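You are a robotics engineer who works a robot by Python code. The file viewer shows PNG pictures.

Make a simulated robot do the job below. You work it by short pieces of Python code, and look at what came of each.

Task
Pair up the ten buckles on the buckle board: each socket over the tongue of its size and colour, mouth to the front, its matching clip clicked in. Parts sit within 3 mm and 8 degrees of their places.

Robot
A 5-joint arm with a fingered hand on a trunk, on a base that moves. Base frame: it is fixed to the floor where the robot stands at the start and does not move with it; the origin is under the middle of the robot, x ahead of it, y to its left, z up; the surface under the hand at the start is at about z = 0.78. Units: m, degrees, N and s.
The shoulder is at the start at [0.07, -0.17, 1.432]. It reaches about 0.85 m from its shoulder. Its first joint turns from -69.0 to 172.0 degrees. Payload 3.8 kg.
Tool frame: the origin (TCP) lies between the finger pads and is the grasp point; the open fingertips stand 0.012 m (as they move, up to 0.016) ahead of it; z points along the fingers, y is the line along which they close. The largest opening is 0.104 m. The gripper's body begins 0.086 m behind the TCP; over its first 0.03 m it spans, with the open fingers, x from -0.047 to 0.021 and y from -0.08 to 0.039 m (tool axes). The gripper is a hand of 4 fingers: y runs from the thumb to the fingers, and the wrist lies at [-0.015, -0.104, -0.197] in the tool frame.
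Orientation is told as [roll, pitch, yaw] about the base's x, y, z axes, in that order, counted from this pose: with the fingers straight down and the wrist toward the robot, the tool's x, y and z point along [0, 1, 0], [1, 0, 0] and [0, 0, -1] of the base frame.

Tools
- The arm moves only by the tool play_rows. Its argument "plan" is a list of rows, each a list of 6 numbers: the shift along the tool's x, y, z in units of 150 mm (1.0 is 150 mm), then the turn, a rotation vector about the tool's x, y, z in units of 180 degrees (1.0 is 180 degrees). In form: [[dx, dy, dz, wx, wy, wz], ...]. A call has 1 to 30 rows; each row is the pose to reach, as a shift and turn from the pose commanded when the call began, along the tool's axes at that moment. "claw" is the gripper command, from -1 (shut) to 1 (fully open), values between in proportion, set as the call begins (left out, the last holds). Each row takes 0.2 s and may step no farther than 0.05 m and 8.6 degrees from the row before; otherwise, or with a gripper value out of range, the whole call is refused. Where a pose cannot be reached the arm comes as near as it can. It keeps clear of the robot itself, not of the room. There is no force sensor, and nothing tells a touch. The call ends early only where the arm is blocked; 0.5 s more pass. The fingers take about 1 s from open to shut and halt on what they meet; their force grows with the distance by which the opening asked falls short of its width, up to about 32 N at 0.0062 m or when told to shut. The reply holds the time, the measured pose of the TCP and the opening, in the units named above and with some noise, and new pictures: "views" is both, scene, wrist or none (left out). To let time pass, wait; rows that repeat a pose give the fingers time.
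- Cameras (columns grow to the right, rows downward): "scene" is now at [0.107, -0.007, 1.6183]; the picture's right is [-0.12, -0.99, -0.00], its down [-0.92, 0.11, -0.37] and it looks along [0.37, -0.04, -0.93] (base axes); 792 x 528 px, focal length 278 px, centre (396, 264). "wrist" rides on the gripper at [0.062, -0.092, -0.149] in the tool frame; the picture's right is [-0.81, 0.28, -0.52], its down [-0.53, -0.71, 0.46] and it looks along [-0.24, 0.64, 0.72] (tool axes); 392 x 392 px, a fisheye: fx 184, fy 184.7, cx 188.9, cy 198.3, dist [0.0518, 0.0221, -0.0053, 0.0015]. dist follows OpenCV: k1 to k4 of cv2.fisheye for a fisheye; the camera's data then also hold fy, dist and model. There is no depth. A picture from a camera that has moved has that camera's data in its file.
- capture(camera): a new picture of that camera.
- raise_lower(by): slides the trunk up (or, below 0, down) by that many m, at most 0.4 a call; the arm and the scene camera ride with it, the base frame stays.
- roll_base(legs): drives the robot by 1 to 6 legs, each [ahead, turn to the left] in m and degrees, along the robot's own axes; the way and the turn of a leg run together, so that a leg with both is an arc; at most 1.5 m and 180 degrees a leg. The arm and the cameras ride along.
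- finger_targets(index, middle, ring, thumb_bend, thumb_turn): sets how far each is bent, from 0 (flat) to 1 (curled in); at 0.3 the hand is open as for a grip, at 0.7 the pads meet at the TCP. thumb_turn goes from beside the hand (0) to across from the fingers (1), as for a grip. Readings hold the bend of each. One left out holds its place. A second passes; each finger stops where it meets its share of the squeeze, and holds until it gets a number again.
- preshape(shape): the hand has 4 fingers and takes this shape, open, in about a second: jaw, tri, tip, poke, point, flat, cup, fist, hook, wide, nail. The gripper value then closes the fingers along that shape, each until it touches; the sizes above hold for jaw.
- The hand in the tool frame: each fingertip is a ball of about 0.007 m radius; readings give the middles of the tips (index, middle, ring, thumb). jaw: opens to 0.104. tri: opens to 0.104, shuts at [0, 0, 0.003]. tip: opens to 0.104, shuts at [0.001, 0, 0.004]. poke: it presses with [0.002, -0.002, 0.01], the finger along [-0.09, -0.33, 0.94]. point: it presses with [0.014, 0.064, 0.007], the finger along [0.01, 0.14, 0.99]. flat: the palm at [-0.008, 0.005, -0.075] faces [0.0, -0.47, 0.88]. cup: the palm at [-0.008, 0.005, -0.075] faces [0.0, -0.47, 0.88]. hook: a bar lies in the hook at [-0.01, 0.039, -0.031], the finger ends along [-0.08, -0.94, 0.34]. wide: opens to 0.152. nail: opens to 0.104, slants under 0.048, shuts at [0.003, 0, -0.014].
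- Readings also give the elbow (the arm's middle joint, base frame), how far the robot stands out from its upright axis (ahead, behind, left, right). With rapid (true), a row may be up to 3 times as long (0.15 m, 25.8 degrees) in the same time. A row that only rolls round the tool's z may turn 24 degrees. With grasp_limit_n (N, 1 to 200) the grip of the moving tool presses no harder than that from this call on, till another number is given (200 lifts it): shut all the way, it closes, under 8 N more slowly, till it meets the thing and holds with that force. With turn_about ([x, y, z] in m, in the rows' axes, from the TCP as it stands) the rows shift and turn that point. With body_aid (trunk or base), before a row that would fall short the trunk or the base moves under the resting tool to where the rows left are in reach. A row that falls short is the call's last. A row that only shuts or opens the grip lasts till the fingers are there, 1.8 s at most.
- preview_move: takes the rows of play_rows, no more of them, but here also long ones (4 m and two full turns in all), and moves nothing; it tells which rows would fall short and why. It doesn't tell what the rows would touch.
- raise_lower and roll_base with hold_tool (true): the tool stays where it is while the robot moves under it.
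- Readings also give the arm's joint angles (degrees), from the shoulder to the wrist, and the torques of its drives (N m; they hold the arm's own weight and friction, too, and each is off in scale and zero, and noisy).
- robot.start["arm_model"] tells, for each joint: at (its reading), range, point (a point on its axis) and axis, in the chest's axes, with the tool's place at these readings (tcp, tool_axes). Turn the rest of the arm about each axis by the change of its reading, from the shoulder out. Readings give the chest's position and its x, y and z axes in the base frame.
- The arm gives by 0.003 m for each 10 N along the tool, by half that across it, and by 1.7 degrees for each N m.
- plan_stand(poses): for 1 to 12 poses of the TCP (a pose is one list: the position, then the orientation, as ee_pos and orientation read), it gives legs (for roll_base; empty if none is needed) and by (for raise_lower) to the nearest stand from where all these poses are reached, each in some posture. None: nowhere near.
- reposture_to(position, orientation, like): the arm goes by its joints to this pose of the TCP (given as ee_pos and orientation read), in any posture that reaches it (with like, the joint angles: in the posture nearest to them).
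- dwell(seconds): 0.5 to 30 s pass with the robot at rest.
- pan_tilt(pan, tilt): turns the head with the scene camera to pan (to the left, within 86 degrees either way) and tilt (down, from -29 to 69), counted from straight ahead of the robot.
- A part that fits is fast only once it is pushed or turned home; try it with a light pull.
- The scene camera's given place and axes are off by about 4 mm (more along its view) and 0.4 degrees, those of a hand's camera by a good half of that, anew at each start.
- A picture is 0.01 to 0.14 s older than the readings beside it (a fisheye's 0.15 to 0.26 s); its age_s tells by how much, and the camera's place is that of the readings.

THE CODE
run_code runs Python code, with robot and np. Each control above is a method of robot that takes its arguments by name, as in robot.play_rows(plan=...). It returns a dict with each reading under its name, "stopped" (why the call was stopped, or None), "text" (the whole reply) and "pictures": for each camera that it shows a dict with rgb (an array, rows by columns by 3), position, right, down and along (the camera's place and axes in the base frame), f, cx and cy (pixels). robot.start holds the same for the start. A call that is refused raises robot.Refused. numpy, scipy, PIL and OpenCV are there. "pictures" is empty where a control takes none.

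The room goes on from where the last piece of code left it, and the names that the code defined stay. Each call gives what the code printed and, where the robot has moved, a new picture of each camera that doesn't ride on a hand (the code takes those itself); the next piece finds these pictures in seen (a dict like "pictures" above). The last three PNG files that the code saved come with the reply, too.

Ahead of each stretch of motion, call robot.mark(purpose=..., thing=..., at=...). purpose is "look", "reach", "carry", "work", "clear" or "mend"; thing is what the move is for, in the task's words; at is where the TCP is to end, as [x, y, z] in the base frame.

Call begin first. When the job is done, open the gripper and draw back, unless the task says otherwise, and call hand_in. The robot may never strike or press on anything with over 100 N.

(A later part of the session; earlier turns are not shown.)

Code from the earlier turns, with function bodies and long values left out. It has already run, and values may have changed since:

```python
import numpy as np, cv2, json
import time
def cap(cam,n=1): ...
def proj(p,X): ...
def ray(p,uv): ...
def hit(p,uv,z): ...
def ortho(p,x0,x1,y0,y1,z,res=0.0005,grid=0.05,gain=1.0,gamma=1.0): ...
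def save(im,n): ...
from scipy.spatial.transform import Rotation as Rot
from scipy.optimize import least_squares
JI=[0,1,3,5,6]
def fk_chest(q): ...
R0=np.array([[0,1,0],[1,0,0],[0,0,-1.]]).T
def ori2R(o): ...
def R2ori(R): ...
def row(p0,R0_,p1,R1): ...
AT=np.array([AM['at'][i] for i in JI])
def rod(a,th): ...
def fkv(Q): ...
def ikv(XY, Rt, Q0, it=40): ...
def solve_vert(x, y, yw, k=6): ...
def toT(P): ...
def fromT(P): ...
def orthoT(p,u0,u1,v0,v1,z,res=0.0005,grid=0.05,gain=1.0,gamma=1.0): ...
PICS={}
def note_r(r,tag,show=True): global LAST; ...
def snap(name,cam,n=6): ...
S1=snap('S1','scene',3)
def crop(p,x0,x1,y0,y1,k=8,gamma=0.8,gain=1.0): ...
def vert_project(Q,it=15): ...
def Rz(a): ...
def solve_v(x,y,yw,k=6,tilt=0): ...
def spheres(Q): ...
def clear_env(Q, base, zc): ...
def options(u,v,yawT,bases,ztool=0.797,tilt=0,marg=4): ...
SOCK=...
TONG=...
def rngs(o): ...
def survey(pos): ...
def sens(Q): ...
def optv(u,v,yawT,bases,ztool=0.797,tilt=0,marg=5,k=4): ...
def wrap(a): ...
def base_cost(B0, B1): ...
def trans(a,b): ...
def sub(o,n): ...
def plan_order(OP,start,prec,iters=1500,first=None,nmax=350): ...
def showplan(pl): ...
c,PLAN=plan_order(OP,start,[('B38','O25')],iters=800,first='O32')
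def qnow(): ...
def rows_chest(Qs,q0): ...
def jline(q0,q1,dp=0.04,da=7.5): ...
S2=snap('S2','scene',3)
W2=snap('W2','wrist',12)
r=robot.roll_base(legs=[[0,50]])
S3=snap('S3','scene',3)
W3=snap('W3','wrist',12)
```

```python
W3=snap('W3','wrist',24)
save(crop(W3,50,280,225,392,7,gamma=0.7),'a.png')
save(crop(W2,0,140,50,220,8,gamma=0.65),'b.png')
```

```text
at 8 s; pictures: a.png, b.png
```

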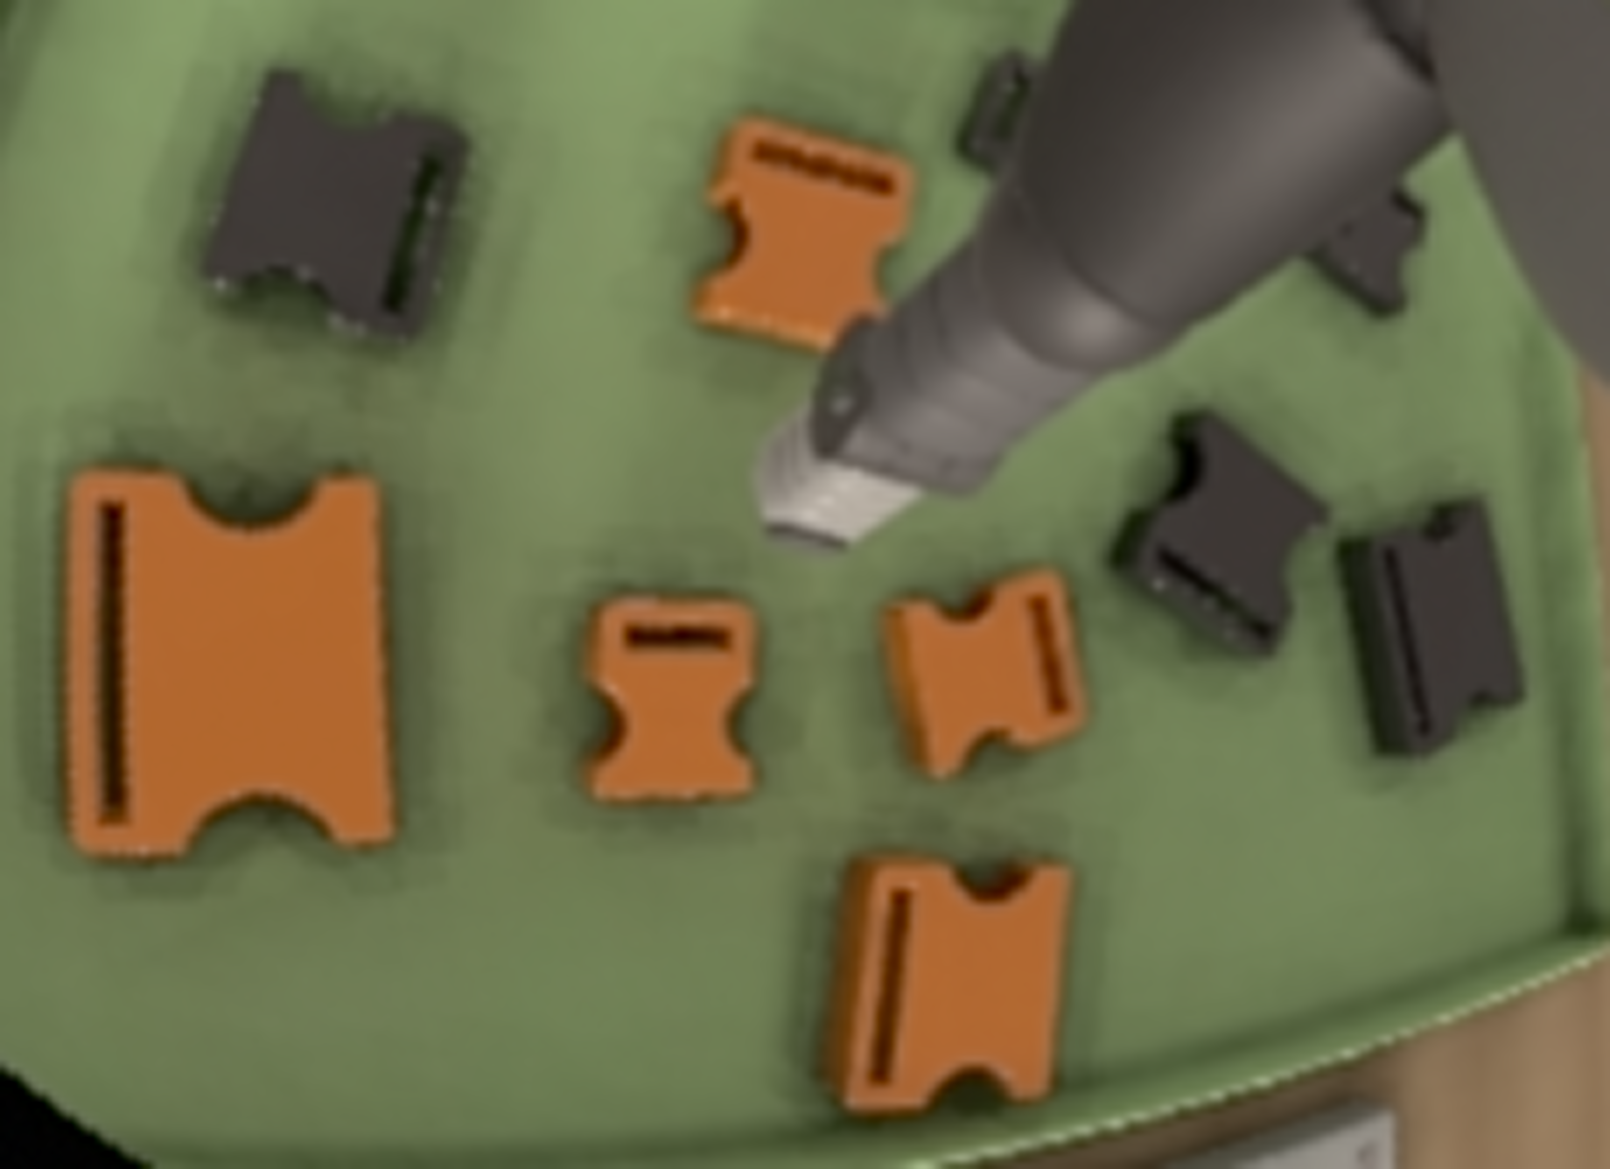

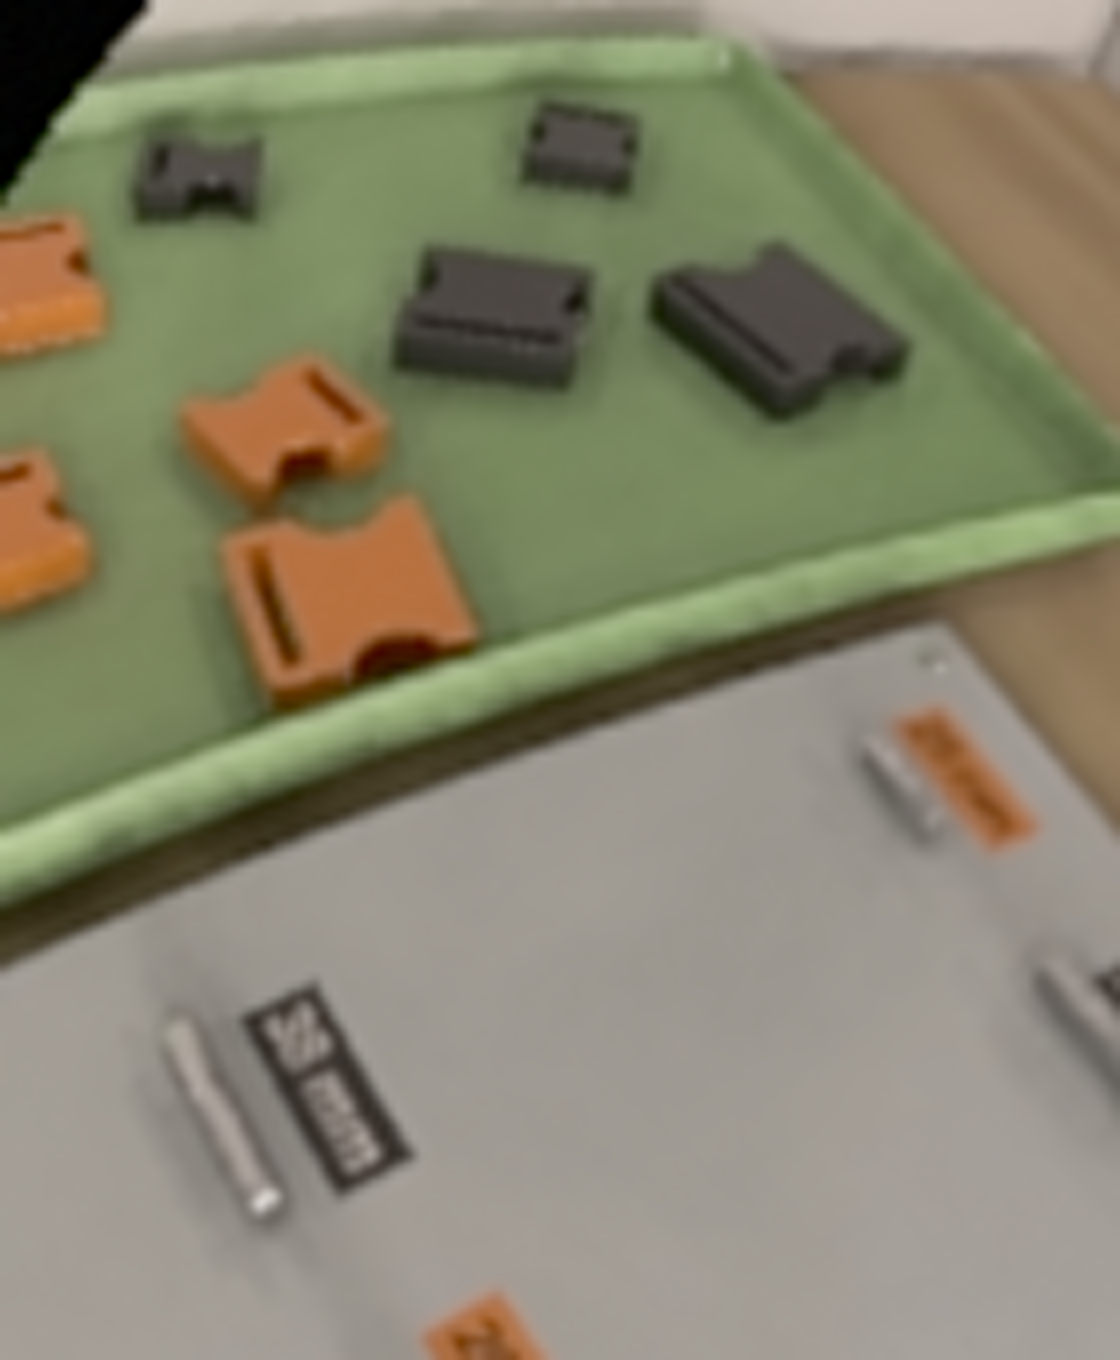

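```python
from scipy.ndimage import gaussian_filter
CAL={'wrist':np.zeros(6),'scene':np.zeros(6)}
def cname(p): return 'wrist' if p.get('model')=='fisheye' else 'scene'
def cc(p,cal=None):
    # corrected camera, in the table frame
    cal=CAL[cname(p)] if cal is None else cal
    M=np.stack([p['right'],p['down'],p['along']],1);U,_,Vt=np.linalg.svd(M);M=U@Vt
    pos=p['position']+M@cal[:3];M=M@Rot.from_rotvec(cal[3:6]).as_matrix()
    q={k:v for k,v in p.items()};q['position']=toT(pos);q['right'],q['down'],q['along']=toT(M.T)
    return q
class Patch:
    def __init__(s,c,X,pad=3,ss=3):
        uv=proj(c,X);h,w=c['rgb'].shape[:2]
        s.x0,s.y0=np.maximum(0,np.floor(uv.min(0)).astype(int)-pad);s.x1=min(w,int(uv[:,0].max())+pad+2);s.y1=min(h,int(uv[:,1].max())+pad+2)
        s.ok=s.x1-s.x0>4 and s.y1-s.y0>4
        if not s.ok: return
        s.ss=ss;s.c=c
        xs=s.x0+(np.arange((s.x1-s.x0)*ss)+0.5)/ss-0.5;ys=s.y0+(np.arange((s.y1-s.y0)*ss)+0.5)/ss-0.5
        s.d=ray(c,np.stack(np.meshgrid(xs,ys),-1));s.o=c['position'];s.img=c['rgb'][s.y0:s.y1,s.x0:s.x1].astype(float)
        s.px=np.linalg.norm(np.mean(X,0)-s.o)/c['f'];s.sig=0.55
    def plane(s,z):
        t=(z-s.o[2])/np.minimum(s.d[...,2],-1e-3);return s.o[0]+t*s.d[...,0],s.o[1]+t*s.d[...,1]
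    def cov(s,sd): return 0.5-0.5*np.tanh(sd/(0.6*s.px/s.ss))
    def down(s,a,blur=True):
        if blur: a=gaussian_filter(a,s.sig*s.ss,mode='nearest')
        k=s.ss;return a.reshape(a.shape[0]//k,k,a.shape[1]//k,k).mean((1,3))
def sbox(x,y,a,b,r=0):
    qx=np.abs(x)-a+r;qy=np.abs(y)-b+r
    return np.hypot(np.maximum(qx,0),np.maximum(qy,0))+np.minimum(np.maximum(qx,qy),0)-r
def linres(maps,img,m):
    A=np.stack([a[m] for a in maps],1);y=img[m]
    co=np.linalg.solve(A.T@A+1e-4*np.eye(A.shape[1]),A.T@y);return (A@co-y),co
ZB=0.784
LAB={n:np.array([u+0.0175,v]) for n,(u,v) in TONG.items()}
LW,LH=0.020,0.0072
def fit_label(p,n,free=False):
    c=cc(p);u,v=LAB[n]
    X=np.array([[u+a*0.013,v+b*0.026,ZB] for a in(-1,1) for b in(-1,1)])
    if ((X-c['position'])@c['along']).min()<0.03: return None
    uv=proj(c,X);h,w=c['rgb'].shape[:2]
    if uv.min()<1 or uv[:,0].max()>w-2 or uv[:,1].max()>h-2: return None
    if cname(p)=='wrist' and np.hypot(uv[:,0]-189,uv[:,1]-198).max()>212: return None
    P=Patch(c,X);U,V=P.plane(ZB);Ud,Vd=P.down(U,False),P.down(V,False)
    x=np.array([0,0,LH*1e3,LW*1e3])
    for it in range(3):
        m=(sbox(Ud-u-x[0]/1e3,Vd-v-x[1]/1e3,LH,LW)<max(0.003,1.3*P.px))
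        def f(y):
            xx=np.r_[y,x[len(y):]]/1e3
            a=P.down(P.cov(sbox(U-u-xx[0],V-v-xx[1],xx[2],xx[3])));b=P.down(P.cov(sbox(U-u-xx[0],V-v-xx[1],0.0033,0.0165)))
            f.r,f.co=linres([np.ones_like(a),a,b],P.img,m)
            return (f.r*(1-0.7*b[m])[:,None]).ravel()
        if m.sum()<12: return None
        x0=x[:4 if free else 2];sol=least_squares(f,x0,diff_step=None,x_scale=1,method='lm',max_nfev=60);x[:len(x0)]=sol.x
        if np.abs(x[:2]).max()>15: return None
    f(sol.x);con=np.linalg.norm(f.co[1]);rel=np.sqrt((sol.fun**2).mean())/con
    bg=f.co[0]
    good=rel<0.07 and con>50 and bg.min()>70 and bg.max()/bg.min()<1.3
    return dict(uv=proj(c,np.array([u+x[0]/1e3,v+x[1]/1e3,ZB])),x=x,rel=rel,px=P.px,good=good)
for nm in ['W2','W1']:
    for n in LAB:
        o=fit_label(PICS[nm],n,True)
        if o: print(nm,n,o['x'].round(2),'%.3f'%o['rel'],o['good'])
```

```text
W2 O25 [-3.34  3.62  7.41 20.18] 0.081 False
W2 B50 [-2.96  0.94  7.7  20.39] 0.054 True
W2 B20 [-2.52 -1.33  7.62 20.35] 0.048 True
W2 O38 [  10.36  -11.01 1227.43   22.1 ] 0.083 False
W2 B32 [  -2.     -1.      7.97 3193.73] 0.119 False
W2 B38 [-9.27  3.86  7.71 20.44] 0.072 False
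W2 O20 [-9.04  0.95  7.63 20.35] 0.082 False
W2 O32 [-8.97 -1.83  7.68 20.31] 0.114 False
W2 B25 [-8.52 -3.22  7.7  20.6 ] 0.078 False
W2 O50 [-8.55 -4.79  7.65 20.06] 0.180 False
W1 B50 [-0.25  6.89  6.32 19.98] 0.047 True
W1 B20 [-0.53  6.07  7.47 20.  ] 0.033 True
W1 O38 [-0.24  5.56  7.28 20.06] 0.140 False
W1 B32 [ 0.56  4.64  7.32 20.1 ] 0.055 True
W1 B25 [-4.41 -5.63  7.89 41.52] 0.145 False
W1 O50 [-4.25  4.5   7.54 19.79] 0.152 False
at 8 s; pictures: none, as the robot has not moved
```

```python
LW,LH=0.020,0.0075
OBS={}
def collect(names,relmax=0.2):
    for nm in names:
        for n in LAB:
            OBS.pop((nm,n),None)
            if (nm,n) in SKIP: continue
            o=fit_label(PICS[nm],n)
            if o and o['rel']<relmax and np.abs(o['x'][:2]).max()<12: OBS[nm,n]=o
SKIP={('W2','O38'),('W2','B32'),('S2','O38'),('S2','B32')}|{(a,n) for a in('S3','W3') for n in LAB}
def BA(show=True):
    global ZB
    names=list(LAB);pn=sorted(set(k[0] for k in OBS))
    x0=np.r_[CAL['wrist'],CAL['scene'],ZB,np.concatenate([LAB[n] for n in names])]
    def f(x,parts=False):
        out=[];keys=[]
        for nm in pn:
            p=PICS[nm];c=cc(p,x[:6] if cname(p)=='wrist' else x[6:12])
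            ns=[n for n in names if (nm,n) in OBS]
            X=np.array([[x[13+2*names.index(n)],x[14+2*names.index(n)],x[12]] for n in ns])
            out.append((proj(c,X)-np.array([OBS[nm,n]['uv'] for n in ns]))/0.15);keys+=[(nm,n) for n in ns]
        out=np.concatenate(out)
        if parts: return keys,out*0.15
        return np.r_[out.ravel(),x[:3]/0.0025,x[3:6]/0.004,x[6:9]/0.005,x[9:12]/0.007]
    sol=least_squares(f,x0,x_scale=1e-3,loss='soft_l1')
    x=sol.x;CAL['wrist']=x[:6];CAL['scene']=x[6:12];ZB=x[12]
    for i,n in enumerate(names): LAB[n]=x[13+2*i:15+2*i]
    sd=np.sqrt(np.diag(np.linalg.inv(sol.jac.T@sol.jac)))
    keys,r=f(x,True)
    if show:
        print('wrist',(x[:6]*1e3).round(2),'sd',(sd[:6]*1e3).round(2));print('scene',(x[6:12]*1e3).round(2),'ZB %.4f +- %.4f'%(ZB,sd[12]))
        print(' '.join('%s:%d:%.2f'%(nm,sum(k[0]==nm for k in keys),np.sqrt(np.mean(r[[k[0]==nm for k in keys]]**2))) for nm in pn))
    return keys,r
for it in range(3):
    collect(list(PICS));keys,r=BA(it==2)
print([(k,a.round(1).tolist()) for k,a in zip(keys,r) if np.abs(a).max()>0.45])
print({n:(v*1e3).round(1).tolist() for n,v in LAB.items()})
```

```text
wrist [ 1.94 -0.37  4.91  5.79  2.47  1.78] sd [2.19 1.87 2.99 2.69 1.91 2.73]
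scene [ 4.09  2.4  -4.22  3.93 -2.6  -0.77] ZB 0.7904 +- 0.0039
S0:10:0.08 S1:10:0.09 S2:8:0.06 W0:8:0.15 W1:6:0.26 W2:8:0.18
[(('W1', 'B50'), [-0.5, -0.3]), (('W2', 'O25'), [-0.2, 0.5])]
{'O25': [558.6, 50.1], 'B50': [559.2, -25.8], 'B20': [559.8, -99.3], 'O38': [559.6, -166.1], 'B32': [560.2, -239.5], 'B38': [412.9, 42.9], 'O20': [413.3, -24.7], 'O32': [413.3, -89.2], 'B25': [413.9, -156.2], 'O50': [413.8, -231.8]}
at 8 s; pictures: none, as the robot has not moved
```

```python
def Mof(p):
    M=np.stack([p['right'],p['down'],p['along']],1);U,_,Vt=np.linalg.svd(M);return U@Vt
for i in range(4):
    a,b=PICS['S%d'%i],PICS['W%d'%i];Ma,Mb=Mof(a),Mof(b);rd=b['read']
    Cx=np.array(rd['chest axes']).T
    Rt=ori2R(rd['orientation'])
    print(i,(Cx.T@(b['position']-a['position'])*1e3).round(1),Rot.from_matrix(Ma.T@Mb).as_rotvec(degrees=True).round(2),'cam-chest',(Cx.T@(a['position']-rd['chest position'])*1e3).round(1),'cam in tool',(Rt.T@(b['position']-rd['ee_pos'])*1e3).round(1),Rot.from_matrix(Cx.T@Ma).as_rotvec(degrees=True).round(2),Rot.from_matrix(Rt.T@Mb).as_rotvec(degrees=True).round(2))
    P,R,_,_=fkv(np.array([rd['joint angles'][j] for j in JI]));print('   fk-ee',((Cx@P[0]+rd['chest position']-rd['ee_pos'])*1e3).round(1))
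```

```text
0 [ 198.5 -230.1 -388.7] [ 16.73  16.03 -36.16] cam-chest [106.1  -7.  185. ] cam in tool [  63.4  -93.4 -148.5] [-108.86  122.3   -23.73] [-33.38  48.3  142.51]
   fk-ee [0.8 1.4 1.5]
1 [ 199.8 -229.6 -387.3] [ 16.71  15.99 -36.07] cam-chest [106.   -6.  186.1] cam in tool [  61.6  -91.9 -148.6] [-108.87  122.31  -23.72] [-33.4   48.27 142.58]
   fk-ee [ 0.7 -1.1 -0.4]
2 [ 199.7 -229.8 -387.4] [ 16.59  16.01 -36.05] cam-chest [107.8  -6.5 187.1] cam in tool [  62.5  -92.9 -149.4] [-108.87  122.3   -23.74] [-33.32  48.17 142.46]
   fk-ee [-1.6 -0.8 -1.2]
3 [ 199.4 -229.5 -388. ] [ 16.65  15.94 -36.1 ] cam-chest [107.5  -7.2 187.1] cam in tool [  61.7  -92.9 -149.6] [-108.86  122.3   -23.74] [-33.2   48.25 142.55]
   fk-ee [-0.2 -1.2  0. ]
at 8 s; pictures: none, as the robot has not moved
```

```python
def rect(p,u0,u1,v0,v1,z,res=0.0002,grid=0.01,gain=1.0,gamma=0.7):
    c=cc(p);us=np.arange(u1,u0,-res);vs=np.arange(v1,v0,-res)
    X=np.stack(np.broadcast_arrays(us[:,None],vs[None,:],z),-1)
    uv=proj(c,X).astype(np.float32)
    im=cv2.remap(p['rgb'].astype(np.float32),uv[...,0],uv[...,1],cv2.INTER_CUBIC)
    im=np.clip(255*(np.clip(im*gain,0,255)/255)**gamma,0,255).astype(np.uint8).copy()
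    if grid:
        for x in np.arange(np.ceil(u0/grid)*grid,u1,grid):
            r=int(round((u1-x)/res)); cv2.line(im,(0,r),(8,r),(255,255,0),1); cv2.putText(im,'%d'%round(x*1e3),(10,r+4),0,0.4,(255,255,0),1)
        for y in np.arange(np.ceil(v0/grid)*grid,v1,grid):
            k=int(round((v1-y)/res)); cv2.line(im,(k,0),(k,8),(255,255,0),1); cv2.putText(im,'%d'%round(y*1e3),(k-12,20),0,0.4,(255,255,0),1)
    return im
save(rect(W3,0.285,0.5,0.11,0.33,0.798),'a.png')
```

```text
at 8 s; pictures: a.png
```

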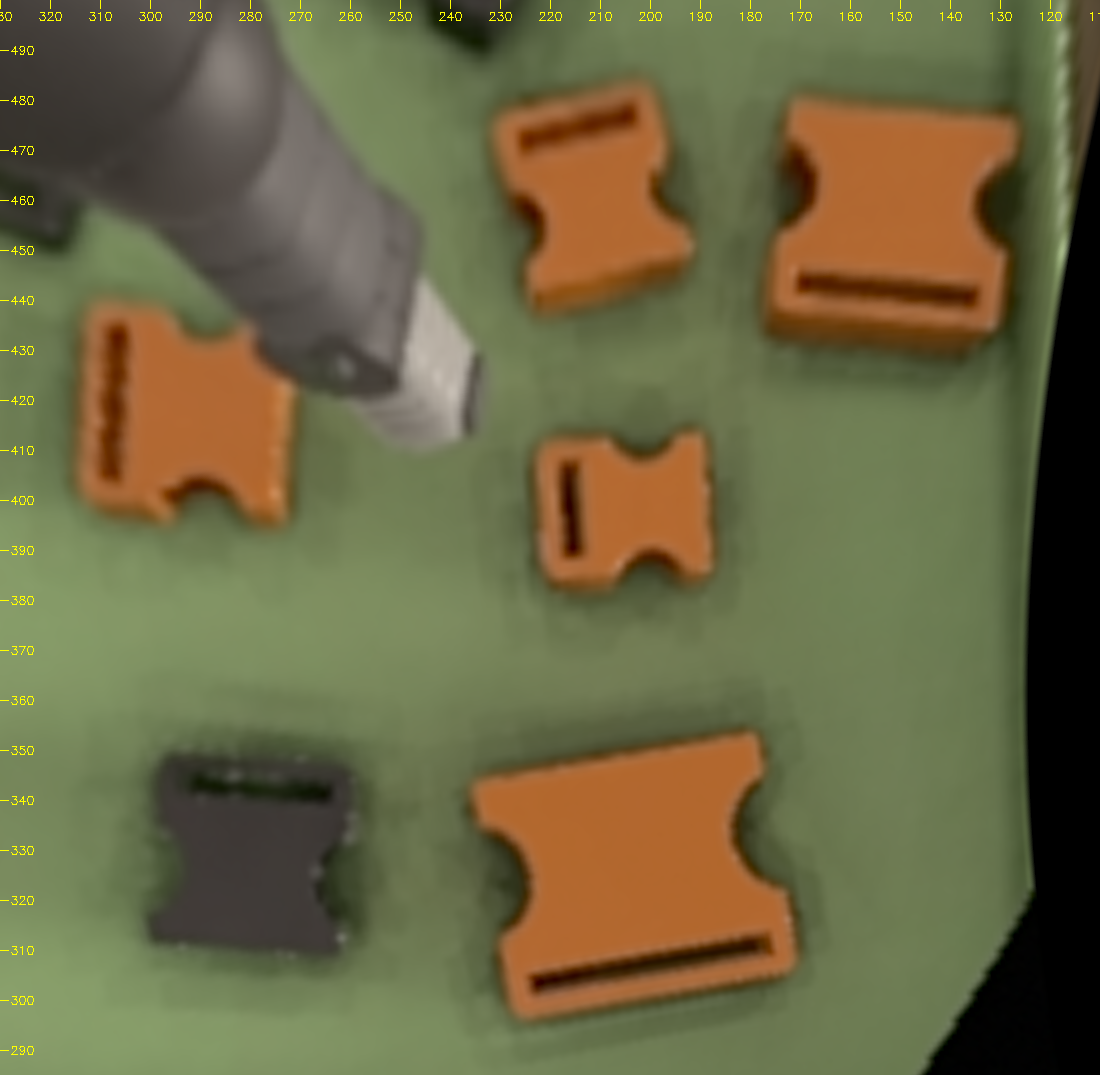

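```python
SD={20:dict(L=34,W=28,h=10,an=13,rn=7,dn=5),25:dict(L=36.3,W=33,h=10.5,an=13.5,rn=7.5,dn=5.3),32:dict(L=39.5,W=40,h=11.5,an=15,rn=8.5,dn=6),38:dict(L=43,W=46,h=12.5,an=17,rn=9.5,dn=6.7),50:dict(L=48.5,W=58,h=14,an=19.5,rn=11.5,dn=8)}
for s_,d in SD.items(): d.update(s0=6.4,sw=3.6,sl=s_-0.5,rc=3.0)
def sock_sdf(a,b,d):
    # a: from the slot's middle toward the mouth (mm), b: sideways (mm)
    L=d['L'];ac=a+d['s0']-L/2
    body=sbox(ac,b,L/2,d['W']/2,np.where(ac<0,d['rc'],0.7))
    notch=np.hypot(a-(L-d['s0']-d['an']),np.abs(b)-(d['W']/2-d['dn']+d['rn']))-d['rn']
    return np.maximum(body,-notch),sbox(a,b,d['sw']/2,d['sl']/2)
def local_ab(P,pos,R,hz):
    # intersect the patch's rays with the part's plane at local height hz (m); R: columns a,b,up
    o=R.T@(P.o-pos);dd=P.dl
    t=(hz-o[2])/np.minimum(dd[...,2],-1e-3)
    return (o[0]+t*dd[...,0])*1e3,(o[1]+t*dd[...,1])*1e3
def part_maps(P,pos,R,d,sdf,nz=5,ao=True):
    P.dl=P.d@R
    a,b=local_ab(P,pos,R,d['h']/1e3);top,slot=sdf(a,b,d);sil=top
    for hz in np.linspace(0,d['h']/1e3,nz)[:-1][::-1]:
        a,b=local_ab(P,pos,R,hz);bot=sdf(a,b,d)[0];sil=np.minimum(sil,bot)
    ct,cs,cl=P.cov(top/1e3),P.cov(sil/1e3),P.cov(slot/1e3)
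    side=cs-ct
    # side faces get a colour by their normal
    e=0.3;gx=sdf(a+e,b,d)[0]-bot;gy=sdf(a,b+e,d)[0]-bot;g=np.hypot(gx,gy)+1e-9
    maps=[P.down(ct*(1-cl)),P.down(ct*cl),P.down(side),P.down(side*gx/g),P.down(side*gy/g),P.down(1-cs)]
    if ao: maps.append(P.down((1-cs)*np.exp(-np.maximum(bot,0)/4)))
    return maps,P.down(sil,False)
def corners(pos,R,d,pad=6):
    return np.array([pos+R@np.array([a,b,z])/1e3 for a in(-d['s0']-pad,d['L']-d['s0']+pad) for b in(-d['W']/2-pad,d['W']/2+pad) for z in(0,d['h'])])
ZT=0.786
SP={n:np.array([u-0.004-np.cos(np.radians(ph))*(SD[int(n[1:])]['L']/2-6.4)/1e3,v+0.001-np.sin(np.radians(ph))*(SD[int(n[1:])]['L']/2-6.4)/1e3,ph]) for n,(u,v,ph) in SOCK.items()}
def polymask(polys,shape=(392,392)):
    m=np.zeros(shape,np.uint8)
    for p in polys: cv2.fillPoly(m,[np.round(np.array(p)).astype(np.int32)],1)
    return m>0
OPENMASK=polymask([[(155,294),(163,281),(166,269),(188,252),(198,224),(210,207),(198,205),(186,194),(190,180),(226,155),(245,148),(392,160),(392,392),(310,330),(268,266),(254,246),(211,280),(193,297),(170,307),(158,305)]])
yy,xx=np.mgrid[:392,:392];RIM=np.hypot(xx-189,yy-198)>214
def validmask(p):
    if 'mask' in p: return ~p['mask']
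    if cname(p)=='wrist': return ~(OPENMASK|RIM)
    return np.ones(p['rgb'].shape[:2],bool)
def fit_sock(n,views,free=(),show=True,x0=None):
    d=dict(SD[int(n[1:])]);u,v,ph=SP[n];pos=np.array([u,v,ZT]);Ps=[]
    for nm in views:
        p=PICS[nm];P=Patch(cc(p),corners(pos,Rz(ph),d))
        if not P.ok: continue
        P.valid=validmask(p)[P.y0:P.y1,P.x0:P.x1];Ps.append(P)
    x=np.r_[0,0,0,[0 if k=='z' else d[k] for k in free]].astype(float)
    def un(x):
        dd=dict(d);dz=0
        for k,val in zip(free,x[3:]):
            if k=='z': dz=val
            else: dd[k]=val
        return pos+np.array([x[0],x[1],dz])/1e3,Rz(ph+x[2]),dd
    for it in range(2):
        for P in Ps: P.m=P.valid&(part_maps(P,*un(x),sock_sdf)[1]<max(4 if it==0 else 2.5,1.6*P.px*1e3))
        Pk=[P for P in Ps if P.m.sum()>40]
        def f(x):
            return np.concatenate([linres(part_maps(P,*un(x),sock_sdf)[0],P.img,P.m)[0].ravel() for P in Pk])
        sol=least_squares(lambda y:f(y-100),x+100,diff_step=5e-4,loss='soft_l1',f_scale=6,max_nfev=25);x=sol.x-100
    ps,R,dd=un(x)
    if show: print(n,'u %.1f v %.1f ph %.1f z %.1f'%(ps[0]*1e3,ps[1]*1e3,ph+x[2],ps[2]*1e3),{k:round(float(dd[k]),2) for k in free if k!='z'},'rms %.1f'%np.sqrt((sol.fun**2).mean()),len(Pk))
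    return np.array([ps[0],ps[1],ph+x[2]]),ps[2],dd
t=time.time()
VW={'O50':['W3','S1','S2','S3'],'O20':['W3','W2','S1','S2','S3'],'O25':['W3','W2','S1','S2','S3'],'O38':['W3','S1','S2','S3'],'O32':['W3','W2','S1','S2']}
FS={}
for n in VW:
    SP[n]=fit_sock(n,VW[n],show=False)[0]
    FS[n]=fit_sock(n,VW[n],('z','L','W','h','an','rn','dn','s0','sw','sl'))
print(time.time()-t)
```

```text
O50 u 307.3 v 199.4 ph 9.9 z 782.1 {'L': 48.66, 'W': 58.46, 'h': 13.77, 'an': 20.3, 'rn': 12.75, 'dn': 9.28, 's0': 6.36, 'sw': 3.96, 'sl': 49.18} rms 6.9 4
O20 u 401.8 v 215.4 ph -86.3 z 783.7 {'L': 34.35, 'W': 27.82, 'h': 4.95, 'an': 12.55, 'rn': 7.43, 'dn': 5.35, 's0': 5.91, 'sw': 4.21, 'sl': 20.33} rms 8.4 5
O25 u 479.9 v 213.7 ph -166.3 z 781.7 {'L': 35.41, 'W': 33.43, 'h': 9.19, 'an': 13.32, 'rn': 8.59, 'dn': 6.22, 's0': 5.55, 'sw': 5.07, 'sl': 25.12} rms 9.5 5
O38 u 447.3 v 149.6 ph -5.1 z 782.7 {'L': 43.91, 'W': 47.61, 'h': 5.79, 'an': 18.09, 'rn': 10.89, 'dn': 7.62, 's0': 5.84, 'sw': 4.82, 'sl': 37.86} rms 8.8 4
O32 u 427.1 v 312.7 ph -92.9 z 776.1 {'L': 41.83, 'W': 41.02, 'h': 5.98, 'an': 17.0, 'rn': 10.39, 'dn': 6.84, 's0': 6.12, 'sw': 4.74, 'sl': 33.68} rms 8.3 4
110.52398562431335
at 8 s; pictures: none, as the robot has not moved
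```

```python
RT=Rz(-7.0)
REL={'wrist':[],'scene':[]}
def addrel(p,rd):
    M=Mof(p)
    if cname(p)=='wrist': R=ori2R(rd['orientation']);o=np.array(rd['ee_pos'])
    else: R=np.array(rd['chest axes']).T;o=np.array(rd['chest position'])
    REL[cname(p)].append((rd['clock'],R.T@(p['position']-o),R.T@M))
for p in PICS.values(): addrel(p,p['read'])
def mount(k):
    L=list({c:(t,R) for c,t,R in REL[k]}.values())
    return np.mean([a for a,b in L],0),Rot.from_matrix(np.array([b for a,b in L])).mean().as_matrix()
def body(p):
    t,Rm=mount(cname(p));R=Mof(p)@Rm.T
    return toT(p['position']-R@t),RT@R
def yawof(R): return np.degrees(np.arctan2(R[1,1],R[0,1]))
def tiltof(R): return np.degrees([R[2,0],R[2,1]])   # rise of tool x, tool y
ST={}
def state(show=True):
    w=robot.capture(camera='wrist')['pictures']['wrist'];s_=robot.capture(camera='scene')['pictures']['scene']
    addrel(w,LAST);addrel(s_,LAST)
    ST['p'],ST['R']=body(w);ST['cp'],ST['cR']=body(s_);ST['w']=w;ST['s']=s_
    ST['base']=np.array([ST['cp'][0],ST['cp'][1],np.degrees(np.arctan2(ST['cR'][1,0],ST['cR'][0,0]))])
    P,R,_,_=fkv(QC);ST['err']=ST['p']-(ST['cp']+ST['cR']@P[0]);ST['rerr']=Rot.from_matrix(ST['R']@(ST['cR']@R[0]).T).as_rotvec(degrees=True)
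    LAST['pT']=ST['p'].copy();LAST['RT']=ST['R'].copy();LAST['cp']=ST['cp'].copy();LAST['cR']=ST['cR'].copy();LAST['qc']=QC.copy()
    if show: print('  tcp',(ST['p']*1e3).round(1),'yaw %.2f'%yawof(ST['R']),'tilt',tiltof(ST['R']).round(2),'| base',(ST['base']*[1e3,1e3,1]).round(1),'zc %.1f'%(ST['cp'][2]*1e3),'| err',(ST['err']*1e3).round(1),ST['rerr'].round(2))
QC=AT.copy()
def Rtool(yw,tilt=0): return Rz(yw)@R0@Rot.from_euler('y',tilt,degrees=True).as_matrix()
def ik_here(p,R,seed,comp=True):
    # posture for table-frame xy and orientation from the present chest; returns q and the tool height there
    p=np.array(p,float)
    if comp: p=p-ST['err'][:len(p)];R=Rot.from_rotvec(-ST['rerr'],degrees=True).as_matrix()@R
    z=p[2] if len(p)>2 else ST['p'][2]
    for i in range(2):
        pc=ST['cR'].T@(np.array([p[0],p[1],z])-ST['cp'])
        Q,P,e=ikv(pc[None,:2],(ST['cR'].T@R)[None],np.array(seed,float)[None],30);z=(ST['cp']+ST['cR']@P[0])[2]
    assert e[0]<3e-4,('ik',e,Q)
    return Q[0],z+(ST['err'][2] if comp else 0)
def claw(w): return float(np.clip(w/0.052-1,-1,1))
def play(Qs,tag='',show=True,**kw):
    global QC
    Qs=np.atleast_2d(Qs)
    for i in range(0,len(Qs),30):
        r=robot.play_rows(plan=rows_chest(Qs[i:i+30],QC),**kw);QC=Qs[i:i+30][-1].copy();note_r(r,tag,False)
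        if r['stopped']: print('STOPPED',r['stopped']);break
    extra=[l for l in r['text'].split('\n') if l.split(':')[0] not in robot.start]
    if show: print(tag,'t',r['clock'],'w',r['gripper_width'],'dq',(qnow()-QC).round(1),'tq',[r['joint torques'][i] for i in JI],extra or '')
    state(show);return r
def trunk(by,tag='trunk',show=True):
    r=robot.raise_lower(by=float(by));note_r(r,tag,False)
    if show or r['stopped']: print(tag,'%.4f'%by,'t',r['clock'],'w',r['gripper_width'],'dq',(qnow()-QC).round(1),'tq',[r['joint torques'][i] for i in JI],r['stopped'] or '')
    state(show);return r
def mark(purpose,thing,pT): robot.mark(purpose=purpose,thing=thing,at=[round(float(x),4) for x in fromT(np.array(pT,float))])
state()
q,z=ik_here([0.422,0.295],Rtool(87),QC,comp=False);print(q,z)
mark('reach','orange 32 mm socket',[0.422,0.295,0.797])
play(jline(QC,q),'hover',claw=claw(0.06));print(LAST['fingertips'])
W4=snap('W4','wrist',12)
save(crop(W4,50,280,170,392,4,gamma=0.7),'a.png')
```

```text
tcp [401.2 295.5 881.2] yaw 73.23 tilt [ 0.09 -0.03] | base [ 0.4 -0.2 73.2] zc 1232.2 | err [-0.5  0.3 -0.3] [-0.02  0.08  0.04]
[-50.46701308 111.942187   124.55415449 -25.64954417 101.06456797] 0.8674873097863893
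hover t 9.0 w 0.0674 dq [-0.  -0.  -0.1  0.  -0.4] tq [7.26, 7.16, -0.17, -0.1, 0.12] ["joints allow a turn about the tool's z of: [0.0, 0.0]"]
  tcp [424.2 295.4 867.1] yaw 87.19 tilt [-0.17 -0.02] | base [-0.1  0.1 73.1] zc 1232.0 | err [ 2.1  0.8 -0.3] [-0.01 -0.14  0.27]
[[0.0095, 0.0393, 0.0039], [-0.0096, 0.0403, 0.0037], [-0.0251, -0.0072, -0.0547], [0.0008, -0.0408, 0.0033]]
at 9 s; pictures: scene, a.png
```

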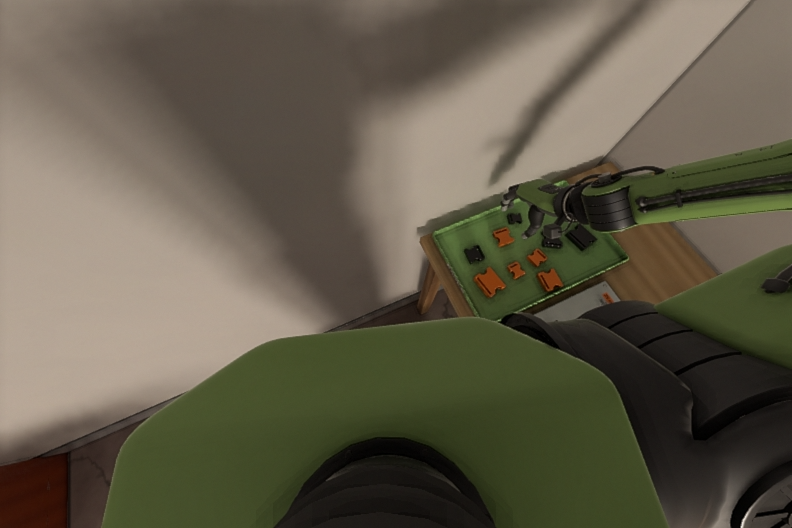

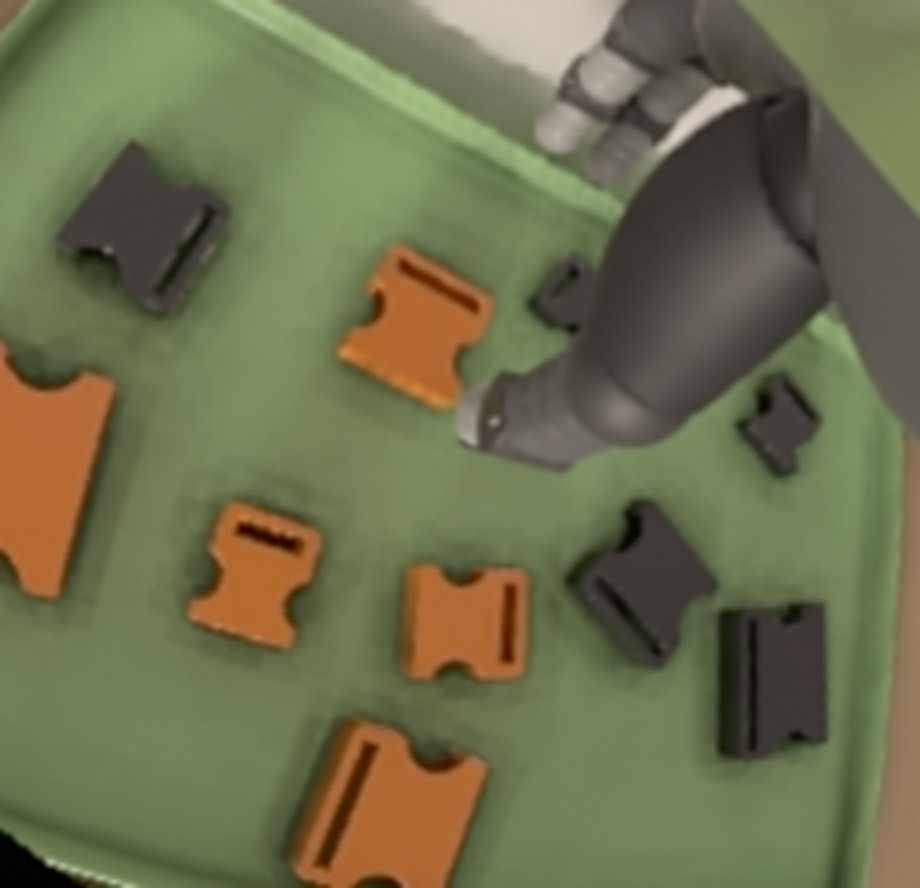

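```python
def settle():
    last=None
    for i in range(8):
        w=robot.capture(camera='wrist')['pictures']['wrist'];k=np.r_[w['position'],w['along']]
        if last is not None and np.abs(k-last).max()<1e-6: break
        last=k
    return i
print(settle());state()
W4=snap('W4','wrist',10)
trunk(-0.045);print(settle());state();print(LAST['fingertips'])
W5=snap('W5','wrist',12);S5=snap('S5','scene',2)
save(crop(W5,50,280,170,392,4,gamma=0.7),'a.png')
```

```text
1
  tcp [424.1 295.6 867.1] yaw 87.16 tilt [-0.17 -0.03] | base [-0.1  0.2 73.1] zc 1232.0 | err [ 2.1  0.9 -0.3] [-0.02 -0.14  0.23]
trunk -0.0450 t 10.1 w 0.0607 dq [-0.   0.1  0.1 -0.3 -0.2] tq [7.9, 7.33, 0.33, -0.22, 0.1] 
  tcp [423.3 294.9 821.9] yaw 87.09 tilt [-0.18 -0.04] | base [ 0.4 -0.1 73.1] zc 1186.4 | err [1.  0.5 0.3] [-0.03 -0.19  0.16]
1
  tcp [423.3 294.9 821.9] yaw 87.09 tilt [-0.18 -0.04] | base [ 0.4 -0.1 73.1] zc 1186.4 | err [1.  0.5 0.3] [-0.03 -0.19  0.16]
[[0.0086, 0.0373, 0.004], [-0.0086, 0.0367, 0.0032], [-0.0251, -0.0072, -0.0547], [0.0003, -0.037, 0.0029]]
at 10 s; pictures: scene, a.png
```

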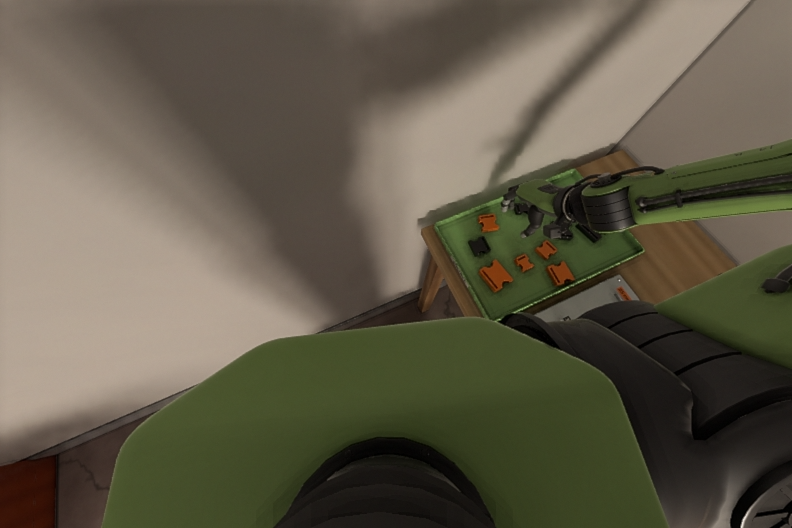

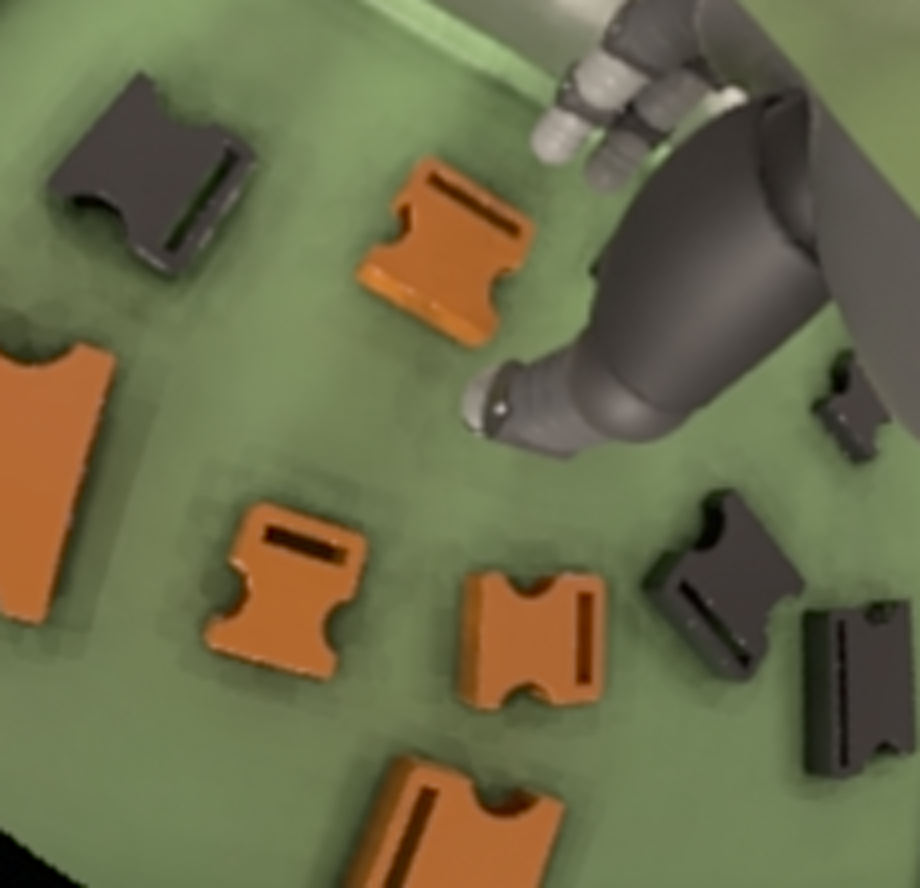

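```python
a=crop(S5,420,660,160,330,5,gamma=0.7);b=crop(seen['scene'],420,660,160,330,5,gamma=0.7)
save(np.concatenate([a,b],0)[::1,::1],'a.png')
W5=snap('W5','wrist',30)
save(crop(W5,90,215,200,392,7,gamma=1.0,gain=1.3),'b.png')
```

```text
at 10 s; pictures: a.png, b.png
```

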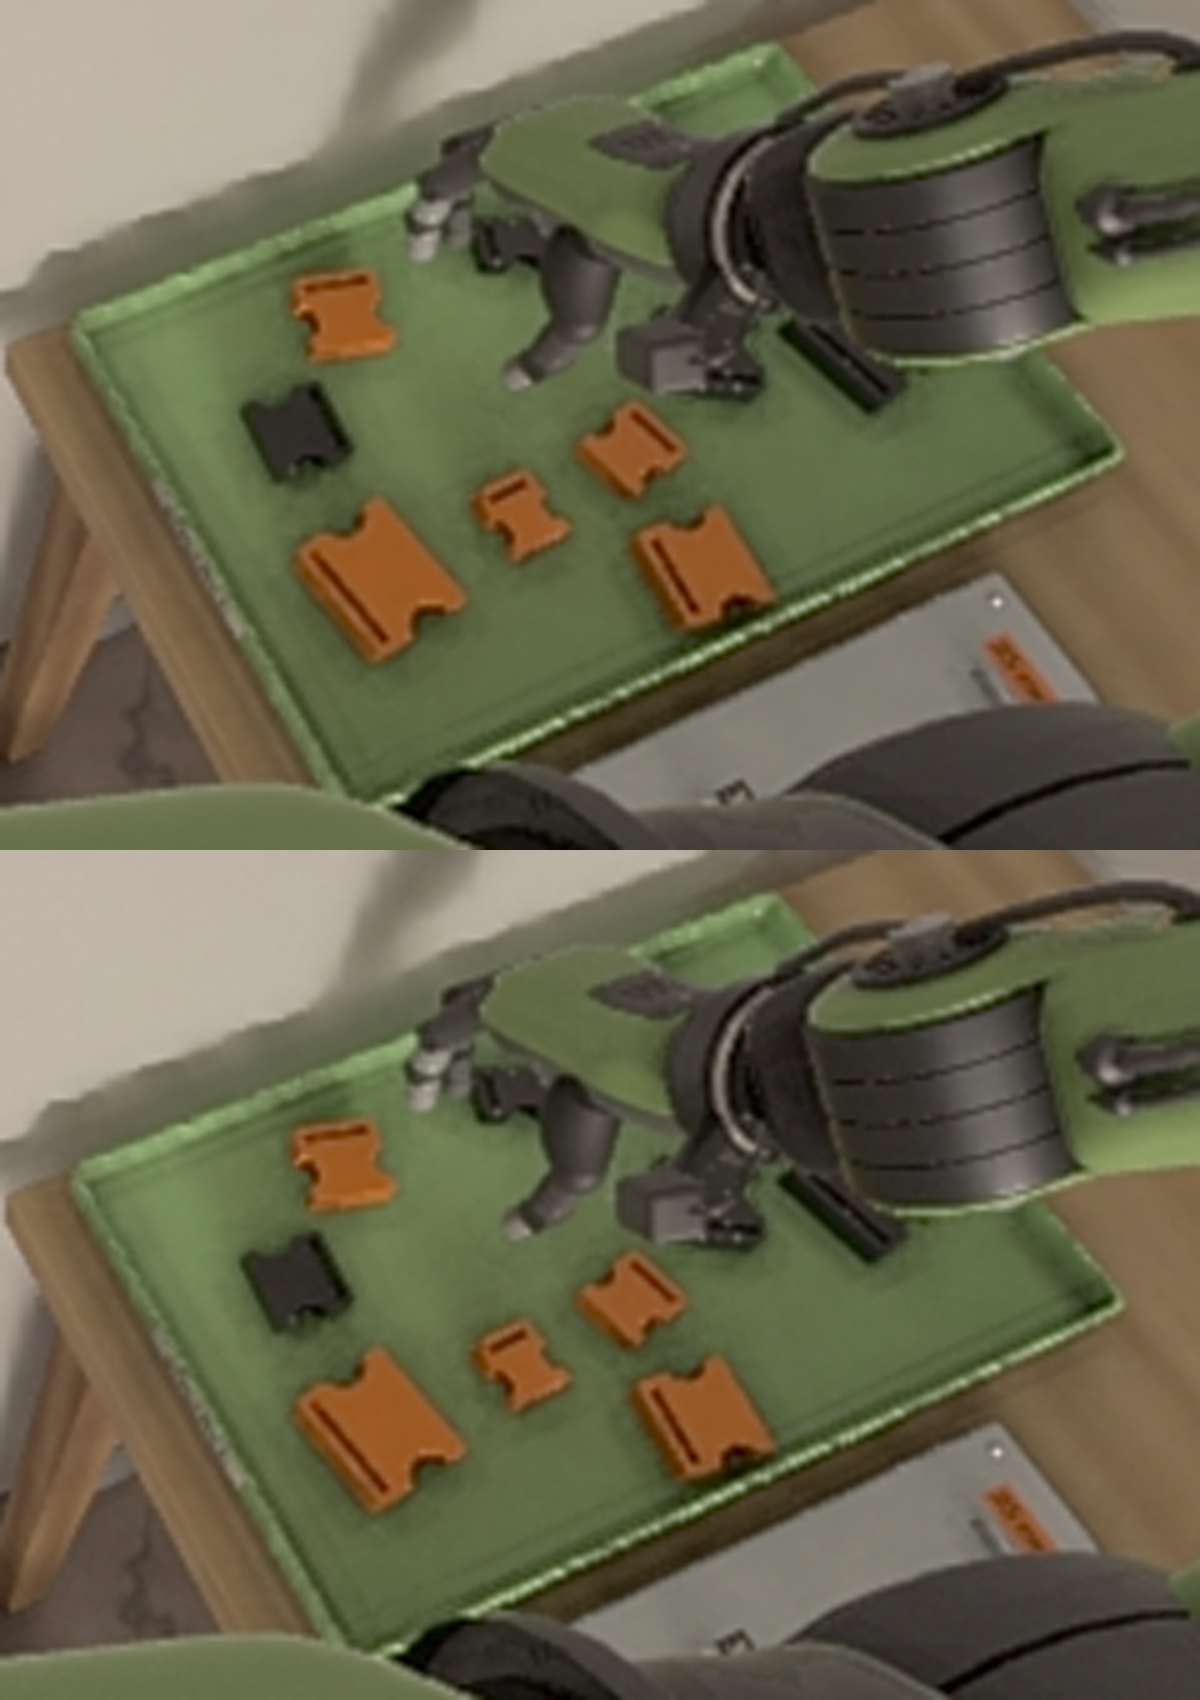

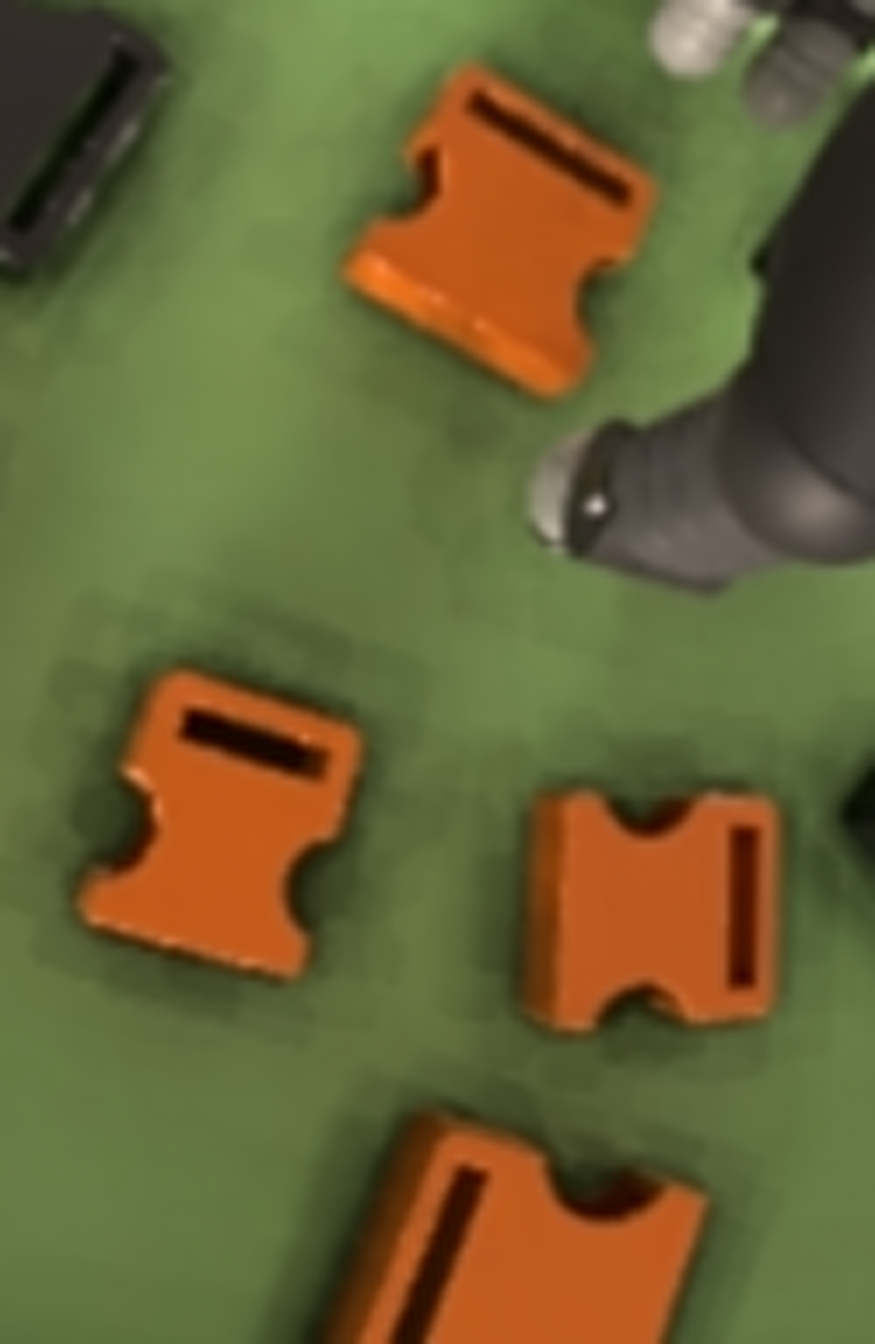

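```python
S5b=snap('S5b','scene',2)
ims=[rect(p,0.29,0.51,0.17,0.39,0.795,res=0.0005,grid=0.05) for p in (S3,W3,W4,S5,W5,S5b)]
save(np.concatenate([np.concatenate(ims[:3],1),np.concatenate(ims[3:],1)],0),'a.png')
print(LAST)
```

```text
{'stopped': None, 'clock': 10.1, 'ee_pos': [0.3833, 0.3438, 0.8221], 'orientation': [-0.1, -0.1, 93.9], 'gripper_width': 0.0607, 'shape': 'tri', 'bend': [0.47, 0.47, 0.95, 0.47, 1.0], 'fingertips': [[0.0086, 0.0373, 0.004], [-0.0086, 0.0367, 0.0032], [-0.0251, -0.0072, -0.0547], [0.0003, -0.037, 0.0029]], 'joint angles': [-50.5, 112.0, 0.0, 124.7, 0.0, -25.9, 100.9], 'joint torques': [7.9, 7.33, 0.48, 0.33, -0.02, -0.22, 0.1], 'elbow': [0.5079, 0.1001, 1.2461], 'trunk travel left (down, up)': [-0.64, 0.3], 'robot x, y, heading': [-0.0019, -0.0023, 80.2], 'stands out': [0.475, 0.272, 0.309, 0.563], 'chest position': [0.0004, 0.0002, 1.1873], 'chest axes': [[0.1717, 0.9852, -0.0001], [-0.9852, 0.1717, 0.0004], [0.0004, 0.0001, 1.0]], 'head pan, tilt': [-6.7, 68.0], 'tag': 'trunk', 'pT': array([0.42332898, 0.29492978, 0.82185252]), 'RT': array([[-0.99870872,  0.05070763,  0.00310288],
       [ 0.05070517,  0.99871329, -0.00086551],
       [-0.00314277, -0.00070706, -0.99999481]]), 'cp': array([ 0.00041314, -0.00011689,  1.18642404]), 'cR': array([[ 0.29050173, -0.95687435,  0.00048084],
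       [ 0.95687445,  0.29050177,  0.0000167 ],
       [-0.00015567,  0.00045525,  0.99999988]]), 'qc': array([-50.46701308, 111.942187  , 124.55415449, -25.64954417, 101.06456797])}
at 10 s; pictures: a.png
```

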